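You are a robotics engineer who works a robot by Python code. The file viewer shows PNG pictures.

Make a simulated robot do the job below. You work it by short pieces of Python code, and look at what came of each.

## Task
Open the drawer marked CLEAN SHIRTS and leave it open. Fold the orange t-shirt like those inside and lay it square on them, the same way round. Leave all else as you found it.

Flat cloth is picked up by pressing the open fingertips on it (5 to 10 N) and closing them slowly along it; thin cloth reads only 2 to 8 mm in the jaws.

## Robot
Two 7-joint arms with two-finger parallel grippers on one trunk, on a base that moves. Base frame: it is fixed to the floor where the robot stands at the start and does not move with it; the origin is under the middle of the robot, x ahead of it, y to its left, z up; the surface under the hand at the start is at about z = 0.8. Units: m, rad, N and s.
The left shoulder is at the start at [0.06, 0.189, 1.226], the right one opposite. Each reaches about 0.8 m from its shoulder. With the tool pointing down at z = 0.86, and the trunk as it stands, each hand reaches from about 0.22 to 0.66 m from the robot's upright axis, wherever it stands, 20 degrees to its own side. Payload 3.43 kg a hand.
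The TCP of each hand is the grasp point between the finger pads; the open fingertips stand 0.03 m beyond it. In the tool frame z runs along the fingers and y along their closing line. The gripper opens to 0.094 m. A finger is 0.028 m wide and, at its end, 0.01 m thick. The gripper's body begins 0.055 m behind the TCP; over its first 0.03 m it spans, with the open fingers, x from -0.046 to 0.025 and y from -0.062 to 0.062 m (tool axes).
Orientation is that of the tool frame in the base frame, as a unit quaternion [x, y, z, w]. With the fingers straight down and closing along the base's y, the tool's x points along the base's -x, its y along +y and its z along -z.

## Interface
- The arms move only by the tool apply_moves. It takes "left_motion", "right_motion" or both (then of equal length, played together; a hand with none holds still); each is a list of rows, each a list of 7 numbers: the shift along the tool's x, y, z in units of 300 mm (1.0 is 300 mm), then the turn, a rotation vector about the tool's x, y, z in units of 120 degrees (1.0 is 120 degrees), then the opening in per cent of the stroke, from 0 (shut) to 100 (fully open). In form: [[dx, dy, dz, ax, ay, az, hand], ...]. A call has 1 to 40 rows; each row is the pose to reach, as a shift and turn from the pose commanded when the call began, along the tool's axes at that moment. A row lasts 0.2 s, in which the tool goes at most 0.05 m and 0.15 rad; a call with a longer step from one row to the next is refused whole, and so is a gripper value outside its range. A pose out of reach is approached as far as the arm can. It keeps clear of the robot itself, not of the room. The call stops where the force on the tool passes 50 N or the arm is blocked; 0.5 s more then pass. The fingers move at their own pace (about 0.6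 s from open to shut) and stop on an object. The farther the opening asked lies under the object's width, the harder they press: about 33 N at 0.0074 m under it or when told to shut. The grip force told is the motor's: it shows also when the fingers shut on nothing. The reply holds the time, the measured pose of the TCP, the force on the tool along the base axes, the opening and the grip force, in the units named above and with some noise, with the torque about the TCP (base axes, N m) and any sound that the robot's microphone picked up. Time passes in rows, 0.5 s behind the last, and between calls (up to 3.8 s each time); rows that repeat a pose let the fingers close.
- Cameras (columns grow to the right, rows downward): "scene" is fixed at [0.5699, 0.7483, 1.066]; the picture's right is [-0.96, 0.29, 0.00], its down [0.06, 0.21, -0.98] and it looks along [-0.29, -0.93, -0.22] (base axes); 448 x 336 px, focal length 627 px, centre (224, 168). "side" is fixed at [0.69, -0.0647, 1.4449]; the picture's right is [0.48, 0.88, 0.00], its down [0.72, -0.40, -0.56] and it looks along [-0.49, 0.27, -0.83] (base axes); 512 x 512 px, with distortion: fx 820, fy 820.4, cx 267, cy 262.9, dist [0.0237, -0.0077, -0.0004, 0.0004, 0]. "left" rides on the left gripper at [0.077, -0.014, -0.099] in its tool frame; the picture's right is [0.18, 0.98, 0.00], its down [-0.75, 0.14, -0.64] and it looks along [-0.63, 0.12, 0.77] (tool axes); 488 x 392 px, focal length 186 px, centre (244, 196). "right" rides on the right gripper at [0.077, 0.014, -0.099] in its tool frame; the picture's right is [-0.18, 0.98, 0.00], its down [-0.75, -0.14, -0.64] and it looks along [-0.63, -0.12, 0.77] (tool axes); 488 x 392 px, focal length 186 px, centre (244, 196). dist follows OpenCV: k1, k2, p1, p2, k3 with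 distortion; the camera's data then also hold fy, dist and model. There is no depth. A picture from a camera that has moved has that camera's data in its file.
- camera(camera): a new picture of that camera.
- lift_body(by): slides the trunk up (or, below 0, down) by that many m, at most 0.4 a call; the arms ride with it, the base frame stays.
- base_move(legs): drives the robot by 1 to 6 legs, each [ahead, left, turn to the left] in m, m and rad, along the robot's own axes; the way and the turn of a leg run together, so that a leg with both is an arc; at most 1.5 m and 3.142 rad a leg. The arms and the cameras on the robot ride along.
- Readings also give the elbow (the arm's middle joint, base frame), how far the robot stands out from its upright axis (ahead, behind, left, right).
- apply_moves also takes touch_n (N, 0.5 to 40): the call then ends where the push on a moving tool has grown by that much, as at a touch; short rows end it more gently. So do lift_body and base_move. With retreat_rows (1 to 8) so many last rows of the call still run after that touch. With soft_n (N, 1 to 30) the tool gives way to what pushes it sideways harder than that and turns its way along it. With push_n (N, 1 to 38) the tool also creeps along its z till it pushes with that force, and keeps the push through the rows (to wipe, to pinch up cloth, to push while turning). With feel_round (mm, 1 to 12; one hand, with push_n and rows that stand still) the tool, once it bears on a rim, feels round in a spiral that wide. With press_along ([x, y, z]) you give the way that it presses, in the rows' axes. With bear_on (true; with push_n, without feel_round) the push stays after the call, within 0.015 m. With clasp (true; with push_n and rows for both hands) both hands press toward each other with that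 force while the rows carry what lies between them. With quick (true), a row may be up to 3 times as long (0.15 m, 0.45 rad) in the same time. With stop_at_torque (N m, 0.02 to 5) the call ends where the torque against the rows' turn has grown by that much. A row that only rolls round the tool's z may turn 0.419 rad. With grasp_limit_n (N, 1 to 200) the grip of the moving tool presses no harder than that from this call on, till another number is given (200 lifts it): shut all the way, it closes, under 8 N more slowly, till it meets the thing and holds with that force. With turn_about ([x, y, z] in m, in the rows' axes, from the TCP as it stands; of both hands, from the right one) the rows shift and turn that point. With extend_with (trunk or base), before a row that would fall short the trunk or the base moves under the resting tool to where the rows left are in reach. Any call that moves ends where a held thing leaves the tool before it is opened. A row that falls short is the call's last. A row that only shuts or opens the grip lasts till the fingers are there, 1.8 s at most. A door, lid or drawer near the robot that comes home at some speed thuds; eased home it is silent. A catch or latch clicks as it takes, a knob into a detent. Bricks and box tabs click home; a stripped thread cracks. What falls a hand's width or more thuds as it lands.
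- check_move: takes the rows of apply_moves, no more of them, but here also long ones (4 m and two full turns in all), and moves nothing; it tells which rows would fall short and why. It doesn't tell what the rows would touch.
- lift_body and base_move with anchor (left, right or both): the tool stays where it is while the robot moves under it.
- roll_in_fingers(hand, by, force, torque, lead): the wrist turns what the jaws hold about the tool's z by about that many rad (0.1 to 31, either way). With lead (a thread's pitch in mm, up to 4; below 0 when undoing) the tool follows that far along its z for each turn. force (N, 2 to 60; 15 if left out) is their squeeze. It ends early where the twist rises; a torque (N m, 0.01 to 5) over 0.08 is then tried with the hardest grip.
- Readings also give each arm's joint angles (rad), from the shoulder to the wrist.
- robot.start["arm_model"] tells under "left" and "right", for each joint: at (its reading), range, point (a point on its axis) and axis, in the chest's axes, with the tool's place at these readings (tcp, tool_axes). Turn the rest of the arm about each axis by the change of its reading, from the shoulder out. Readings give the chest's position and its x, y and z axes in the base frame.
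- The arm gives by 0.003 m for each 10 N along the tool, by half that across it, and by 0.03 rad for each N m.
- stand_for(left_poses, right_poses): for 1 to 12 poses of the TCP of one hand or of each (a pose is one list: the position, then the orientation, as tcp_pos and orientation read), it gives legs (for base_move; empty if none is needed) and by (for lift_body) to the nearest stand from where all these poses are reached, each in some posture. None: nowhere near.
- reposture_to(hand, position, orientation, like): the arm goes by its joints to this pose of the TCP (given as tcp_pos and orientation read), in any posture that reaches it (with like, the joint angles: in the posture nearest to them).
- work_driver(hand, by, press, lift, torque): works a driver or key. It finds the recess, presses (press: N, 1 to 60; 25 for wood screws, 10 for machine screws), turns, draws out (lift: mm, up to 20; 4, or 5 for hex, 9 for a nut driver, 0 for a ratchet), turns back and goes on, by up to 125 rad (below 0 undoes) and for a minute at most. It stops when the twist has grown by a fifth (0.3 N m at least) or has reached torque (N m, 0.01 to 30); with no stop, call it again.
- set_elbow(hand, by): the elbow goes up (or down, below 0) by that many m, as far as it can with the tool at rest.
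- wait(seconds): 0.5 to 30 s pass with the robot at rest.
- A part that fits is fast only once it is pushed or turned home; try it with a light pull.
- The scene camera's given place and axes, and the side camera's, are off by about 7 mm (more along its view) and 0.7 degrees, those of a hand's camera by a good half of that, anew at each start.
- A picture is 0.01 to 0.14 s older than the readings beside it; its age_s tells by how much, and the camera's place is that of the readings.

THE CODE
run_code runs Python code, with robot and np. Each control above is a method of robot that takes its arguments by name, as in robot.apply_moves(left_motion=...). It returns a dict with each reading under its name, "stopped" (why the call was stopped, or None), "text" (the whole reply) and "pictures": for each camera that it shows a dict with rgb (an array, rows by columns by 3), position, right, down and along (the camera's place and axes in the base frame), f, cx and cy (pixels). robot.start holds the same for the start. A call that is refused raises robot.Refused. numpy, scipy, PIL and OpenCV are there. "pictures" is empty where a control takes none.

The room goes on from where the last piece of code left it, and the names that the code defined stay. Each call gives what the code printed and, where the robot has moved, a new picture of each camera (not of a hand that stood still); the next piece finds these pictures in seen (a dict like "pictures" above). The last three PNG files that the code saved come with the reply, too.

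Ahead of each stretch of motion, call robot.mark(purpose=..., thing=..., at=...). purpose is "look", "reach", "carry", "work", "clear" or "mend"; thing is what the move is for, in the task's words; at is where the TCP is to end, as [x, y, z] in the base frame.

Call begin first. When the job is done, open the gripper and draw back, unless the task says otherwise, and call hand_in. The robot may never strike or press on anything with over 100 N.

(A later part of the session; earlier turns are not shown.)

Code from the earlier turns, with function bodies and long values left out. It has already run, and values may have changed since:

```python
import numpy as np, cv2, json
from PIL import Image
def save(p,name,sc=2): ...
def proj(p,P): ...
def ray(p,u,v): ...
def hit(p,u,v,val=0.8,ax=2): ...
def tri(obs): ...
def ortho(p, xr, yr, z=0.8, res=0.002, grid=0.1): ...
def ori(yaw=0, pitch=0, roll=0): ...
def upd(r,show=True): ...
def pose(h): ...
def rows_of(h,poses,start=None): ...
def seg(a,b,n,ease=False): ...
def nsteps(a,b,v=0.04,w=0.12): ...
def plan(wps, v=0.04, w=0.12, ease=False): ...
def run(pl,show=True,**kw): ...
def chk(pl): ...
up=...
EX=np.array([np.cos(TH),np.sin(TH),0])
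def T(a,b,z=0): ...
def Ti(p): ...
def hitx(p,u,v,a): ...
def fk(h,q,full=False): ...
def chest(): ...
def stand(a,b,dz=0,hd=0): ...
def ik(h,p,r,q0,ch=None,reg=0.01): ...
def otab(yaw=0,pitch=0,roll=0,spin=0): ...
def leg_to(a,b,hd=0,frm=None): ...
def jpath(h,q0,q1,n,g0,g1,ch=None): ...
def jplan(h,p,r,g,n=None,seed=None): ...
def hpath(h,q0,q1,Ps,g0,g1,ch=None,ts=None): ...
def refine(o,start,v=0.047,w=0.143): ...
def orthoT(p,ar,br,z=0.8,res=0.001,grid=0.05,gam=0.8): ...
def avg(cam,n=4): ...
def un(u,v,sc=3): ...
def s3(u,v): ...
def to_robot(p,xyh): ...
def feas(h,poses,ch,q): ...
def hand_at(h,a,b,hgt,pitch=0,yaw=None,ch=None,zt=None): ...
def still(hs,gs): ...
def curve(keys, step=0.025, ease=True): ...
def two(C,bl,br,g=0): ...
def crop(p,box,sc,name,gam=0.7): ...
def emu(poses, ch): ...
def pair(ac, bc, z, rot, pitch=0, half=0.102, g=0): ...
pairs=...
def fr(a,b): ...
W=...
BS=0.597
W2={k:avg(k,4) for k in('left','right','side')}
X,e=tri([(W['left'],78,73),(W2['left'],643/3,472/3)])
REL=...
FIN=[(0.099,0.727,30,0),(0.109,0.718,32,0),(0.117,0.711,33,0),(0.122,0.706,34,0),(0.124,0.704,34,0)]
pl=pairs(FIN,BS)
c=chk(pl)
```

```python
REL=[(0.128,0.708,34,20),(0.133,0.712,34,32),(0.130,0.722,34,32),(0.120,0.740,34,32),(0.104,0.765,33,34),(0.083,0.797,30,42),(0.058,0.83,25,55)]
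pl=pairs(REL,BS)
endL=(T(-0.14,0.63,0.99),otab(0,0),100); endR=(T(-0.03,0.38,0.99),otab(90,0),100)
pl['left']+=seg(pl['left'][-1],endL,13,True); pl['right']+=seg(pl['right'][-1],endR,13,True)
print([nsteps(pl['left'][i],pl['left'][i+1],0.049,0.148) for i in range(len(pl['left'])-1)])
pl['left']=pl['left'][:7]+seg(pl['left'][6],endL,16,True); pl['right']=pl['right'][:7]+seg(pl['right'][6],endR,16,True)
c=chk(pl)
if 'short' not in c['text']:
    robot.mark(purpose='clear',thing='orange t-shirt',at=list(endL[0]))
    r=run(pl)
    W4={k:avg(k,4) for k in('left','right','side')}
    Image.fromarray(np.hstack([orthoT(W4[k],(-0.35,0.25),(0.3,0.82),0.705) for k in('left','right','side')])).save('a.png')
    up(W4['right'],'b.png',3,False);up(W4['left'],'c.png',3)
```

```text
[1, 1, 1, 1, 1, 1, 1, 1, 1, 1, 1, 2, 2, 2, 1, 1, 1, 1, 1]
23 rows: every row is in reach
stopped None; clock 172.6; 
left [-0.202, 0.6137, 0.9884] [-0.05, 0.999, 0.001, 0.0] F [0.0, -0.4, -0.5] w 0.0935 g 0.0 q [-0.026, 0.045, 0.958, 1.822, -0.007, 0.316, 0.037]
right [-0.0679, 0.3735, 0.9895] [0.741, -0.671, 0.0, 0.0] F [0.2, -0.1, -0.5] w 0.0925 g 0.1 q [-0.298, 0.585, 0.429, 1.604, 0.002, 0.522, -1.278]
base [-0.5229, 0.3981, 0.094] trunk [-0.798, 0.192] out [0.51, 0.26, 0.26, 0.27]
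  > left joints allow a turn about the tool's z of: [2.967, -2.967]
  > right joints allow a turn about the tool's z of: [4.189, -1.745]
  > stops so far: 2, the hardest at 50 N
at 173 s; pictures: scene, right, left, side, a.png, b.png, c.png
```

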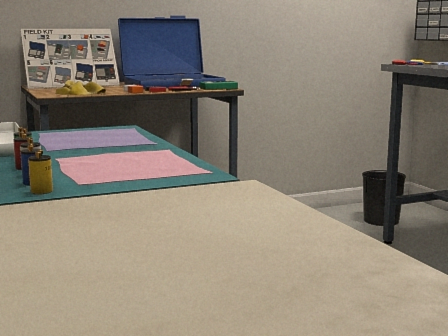

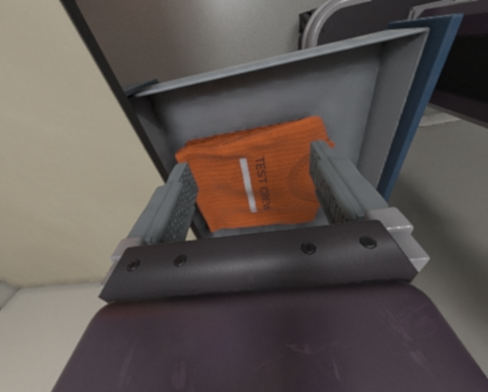

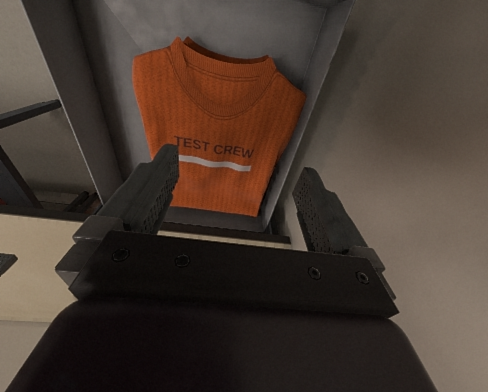

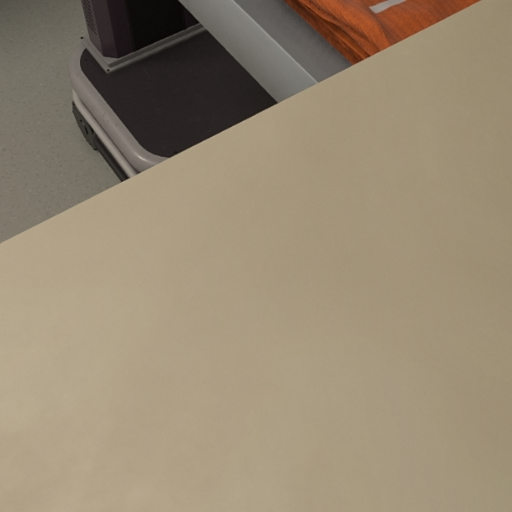

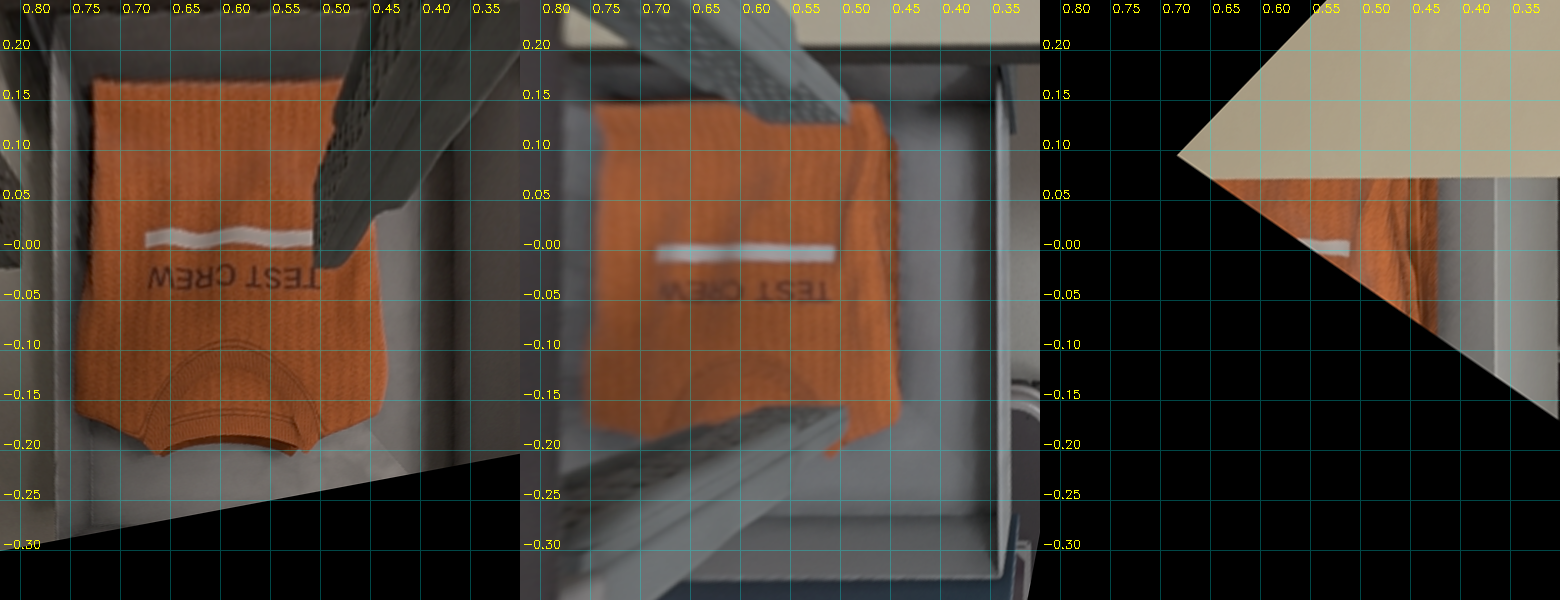

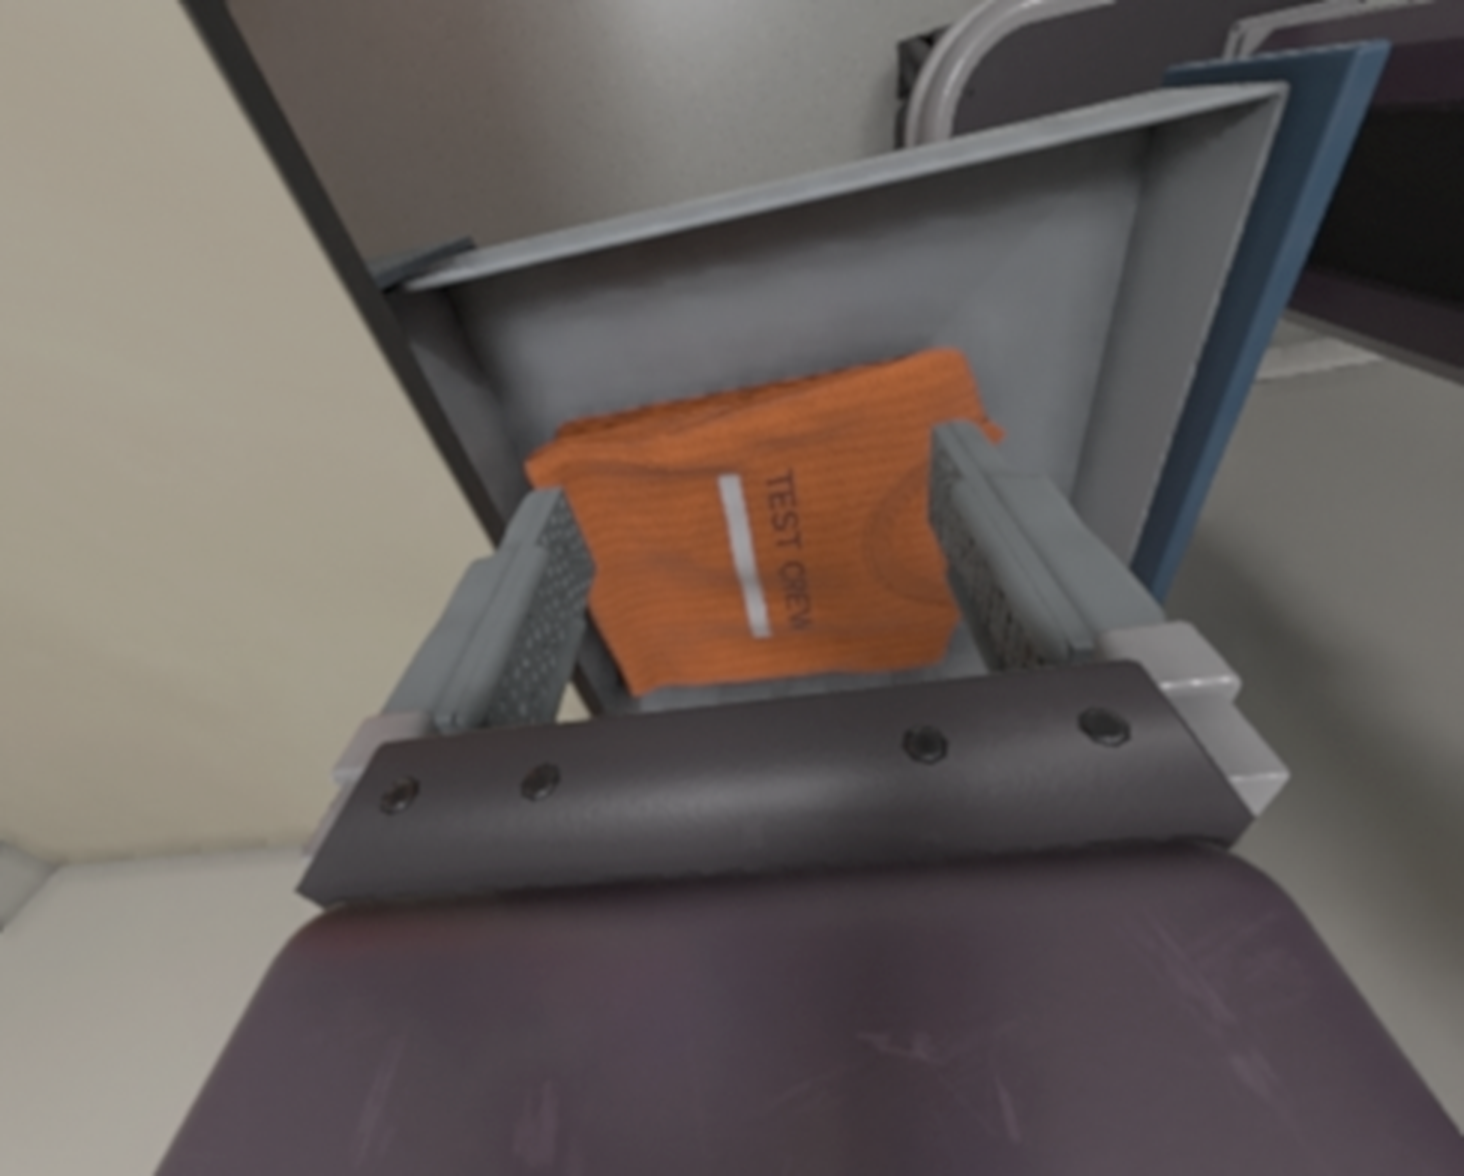

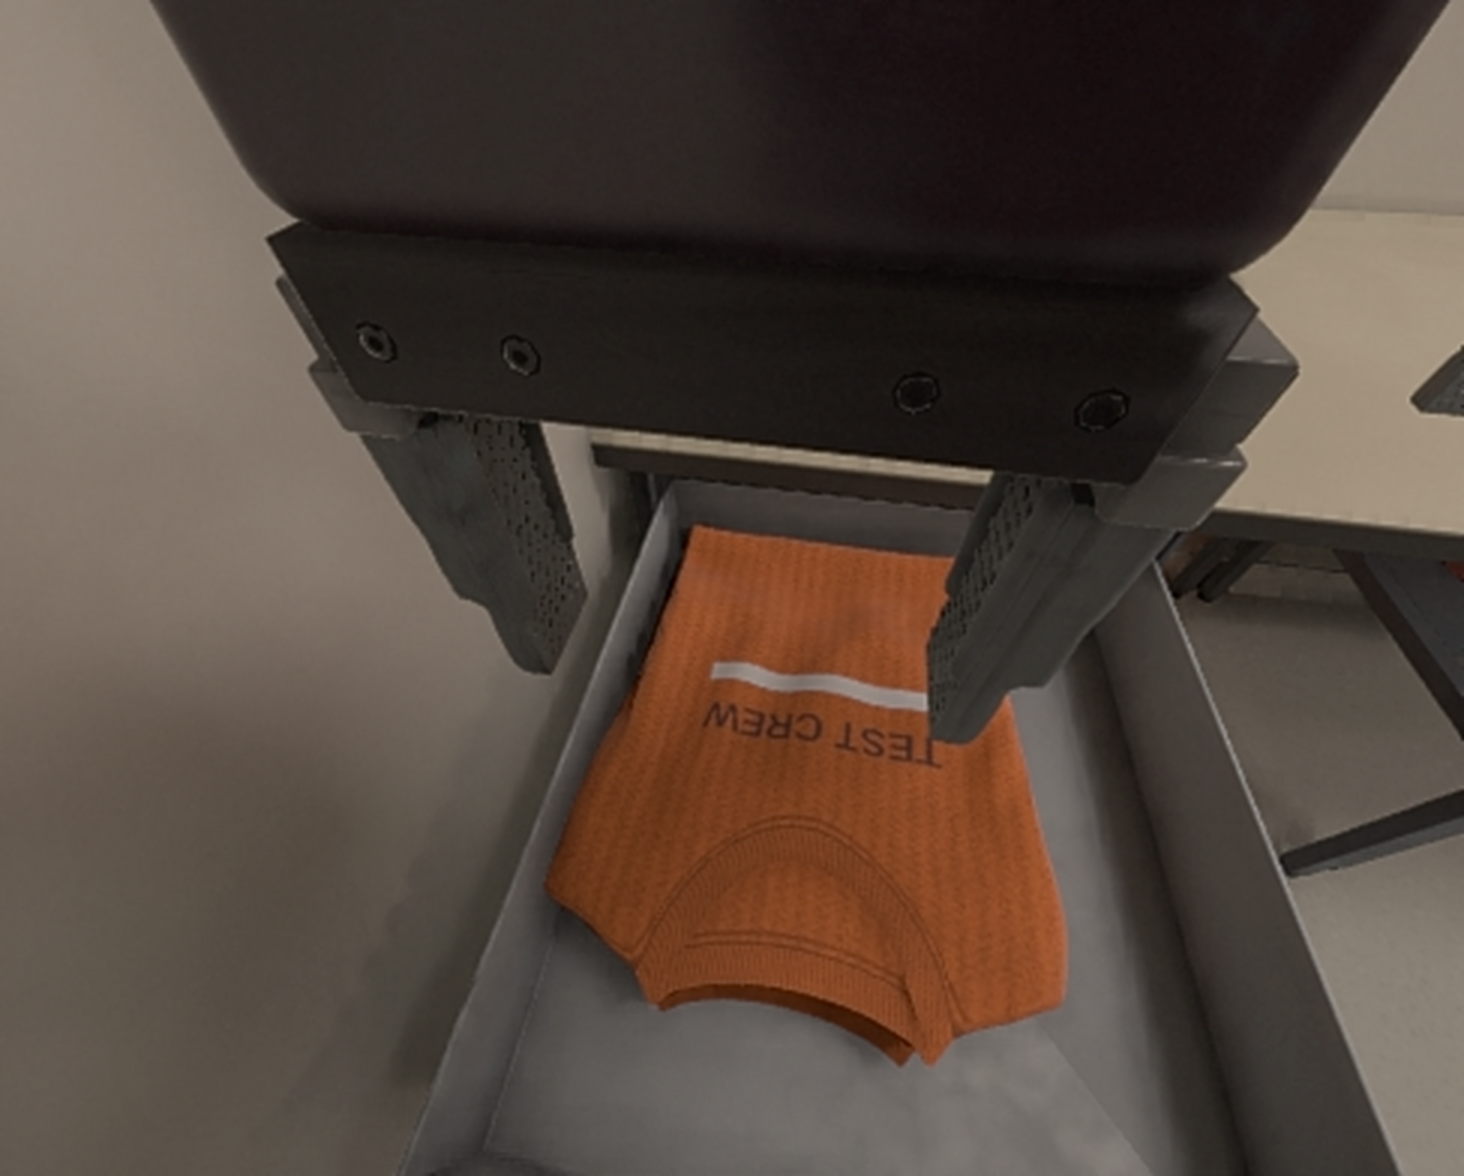

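```python
Lw,Rw,Sw=W4['left'],W4['right'],W4['side']
for nm,a,b in[('fold corner L',(693,527),(637,695)),('stripe L',(712,671),(762,637)),('shoulder L',(546,890),(943,660)),('shoulder R',(1063,1003),(960,350)),('collar R',(932,1066),(1003,433))]:
    X,e=tri([(Lw,*un(*a)),(Rw,*s3(*b))]); print(nm,Ti(X),e)
X,e=tri([(Rw,*s3(728,476)),(Sw,372,10)]);print('stripe R',Ti(X),e)
print('fold corner R',[Ti(hit(Rw,*s3(527,465),z)) for z in(0.70,0.72)])
crop(Rw,(160,100,350,245),7,'a.png',0.9);crop(Sw,(270,0,500,80),6,'b.png',0.8)
```

```text
fold corner L [0.132 0.717 0.735] [array([-0.4, -1.5]), array([-0.8,  1.2])]
stripe L [-0.002  0.672  0.72 ] [array([-0.3, -1.1]), array([-0.6,  0.7])]
shoulder L [-0.168  0.736  0.72 ] [array([-0.5, -2.8]), array([-1.3,  1. ])]
shoulder R [-0.166  0.442  0.711] [array([-1.5, -2.5]), array([-1.7,  1.1])]
collar R [-0.205  0.511  0.703] [array([-1. , -2.2]), array([-1.3,  0.7])]
stripe R [-0.002  0.511  0.702] [array([-0.1,  1.1]), array([-1.6,  1.1])]
fold corner R [array([0.148, 0.471, 0.7  ]), array([0.138, 0.463, 0.72 ])]
at 173 s; pictures: a.png, b.png
```

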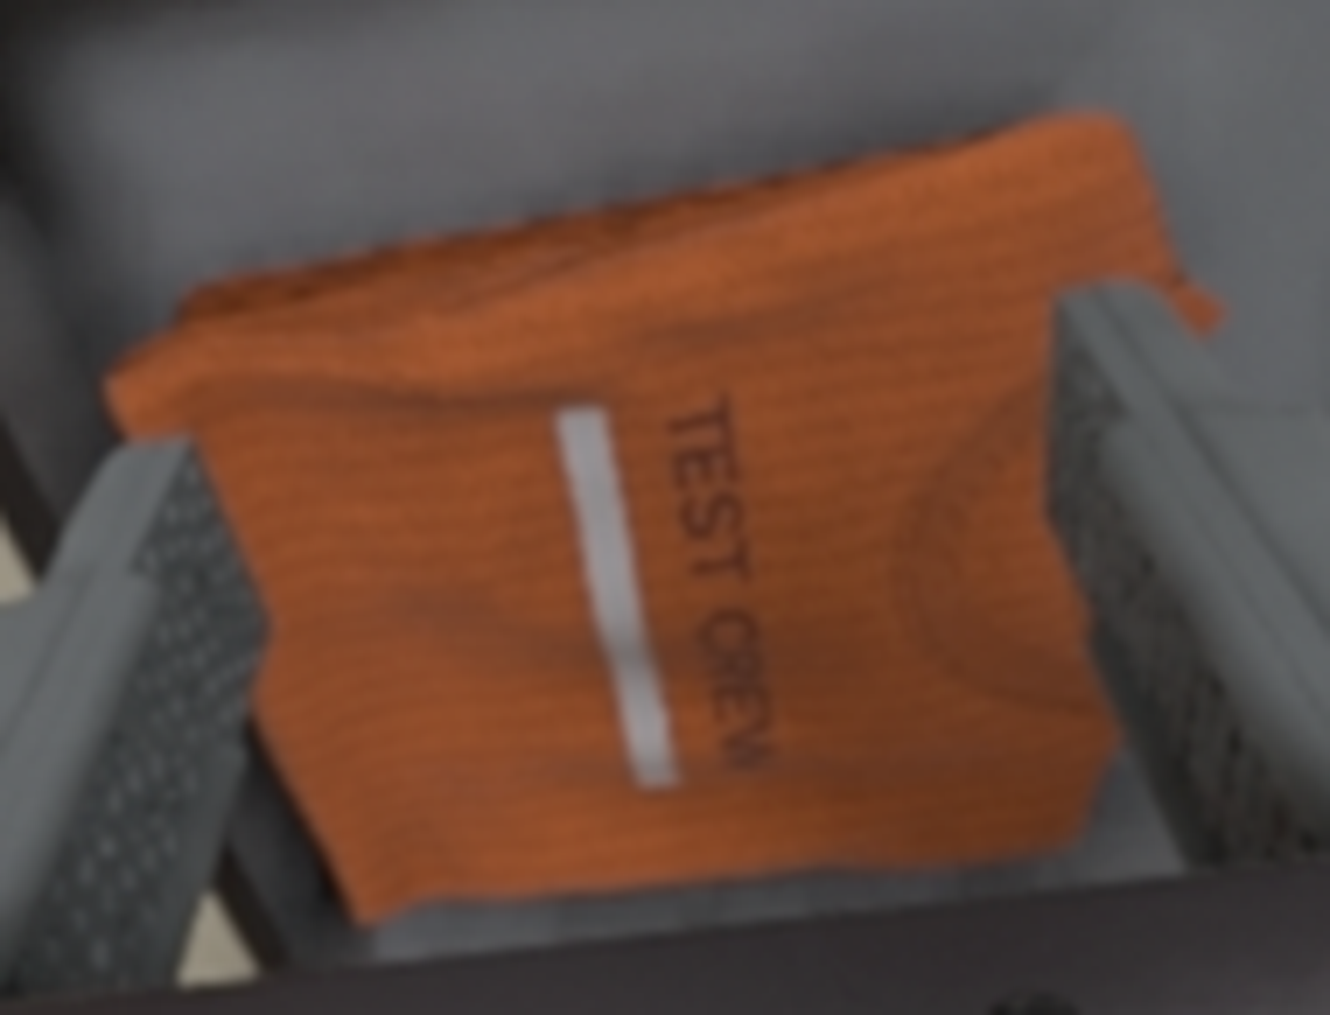

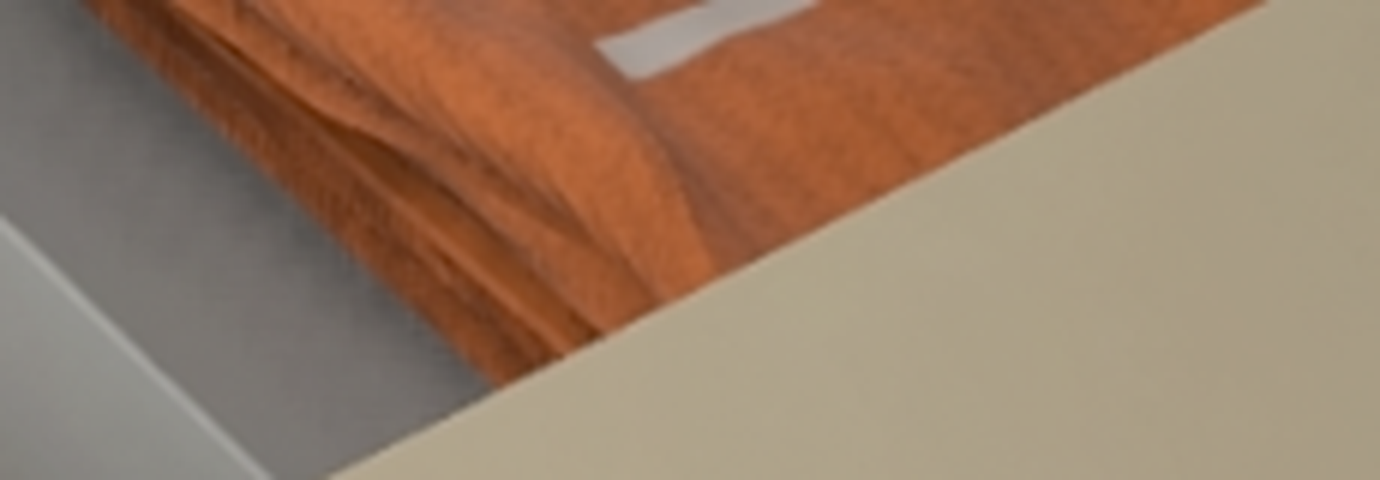

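Request:
hand_in()

```text
Handed in.
```

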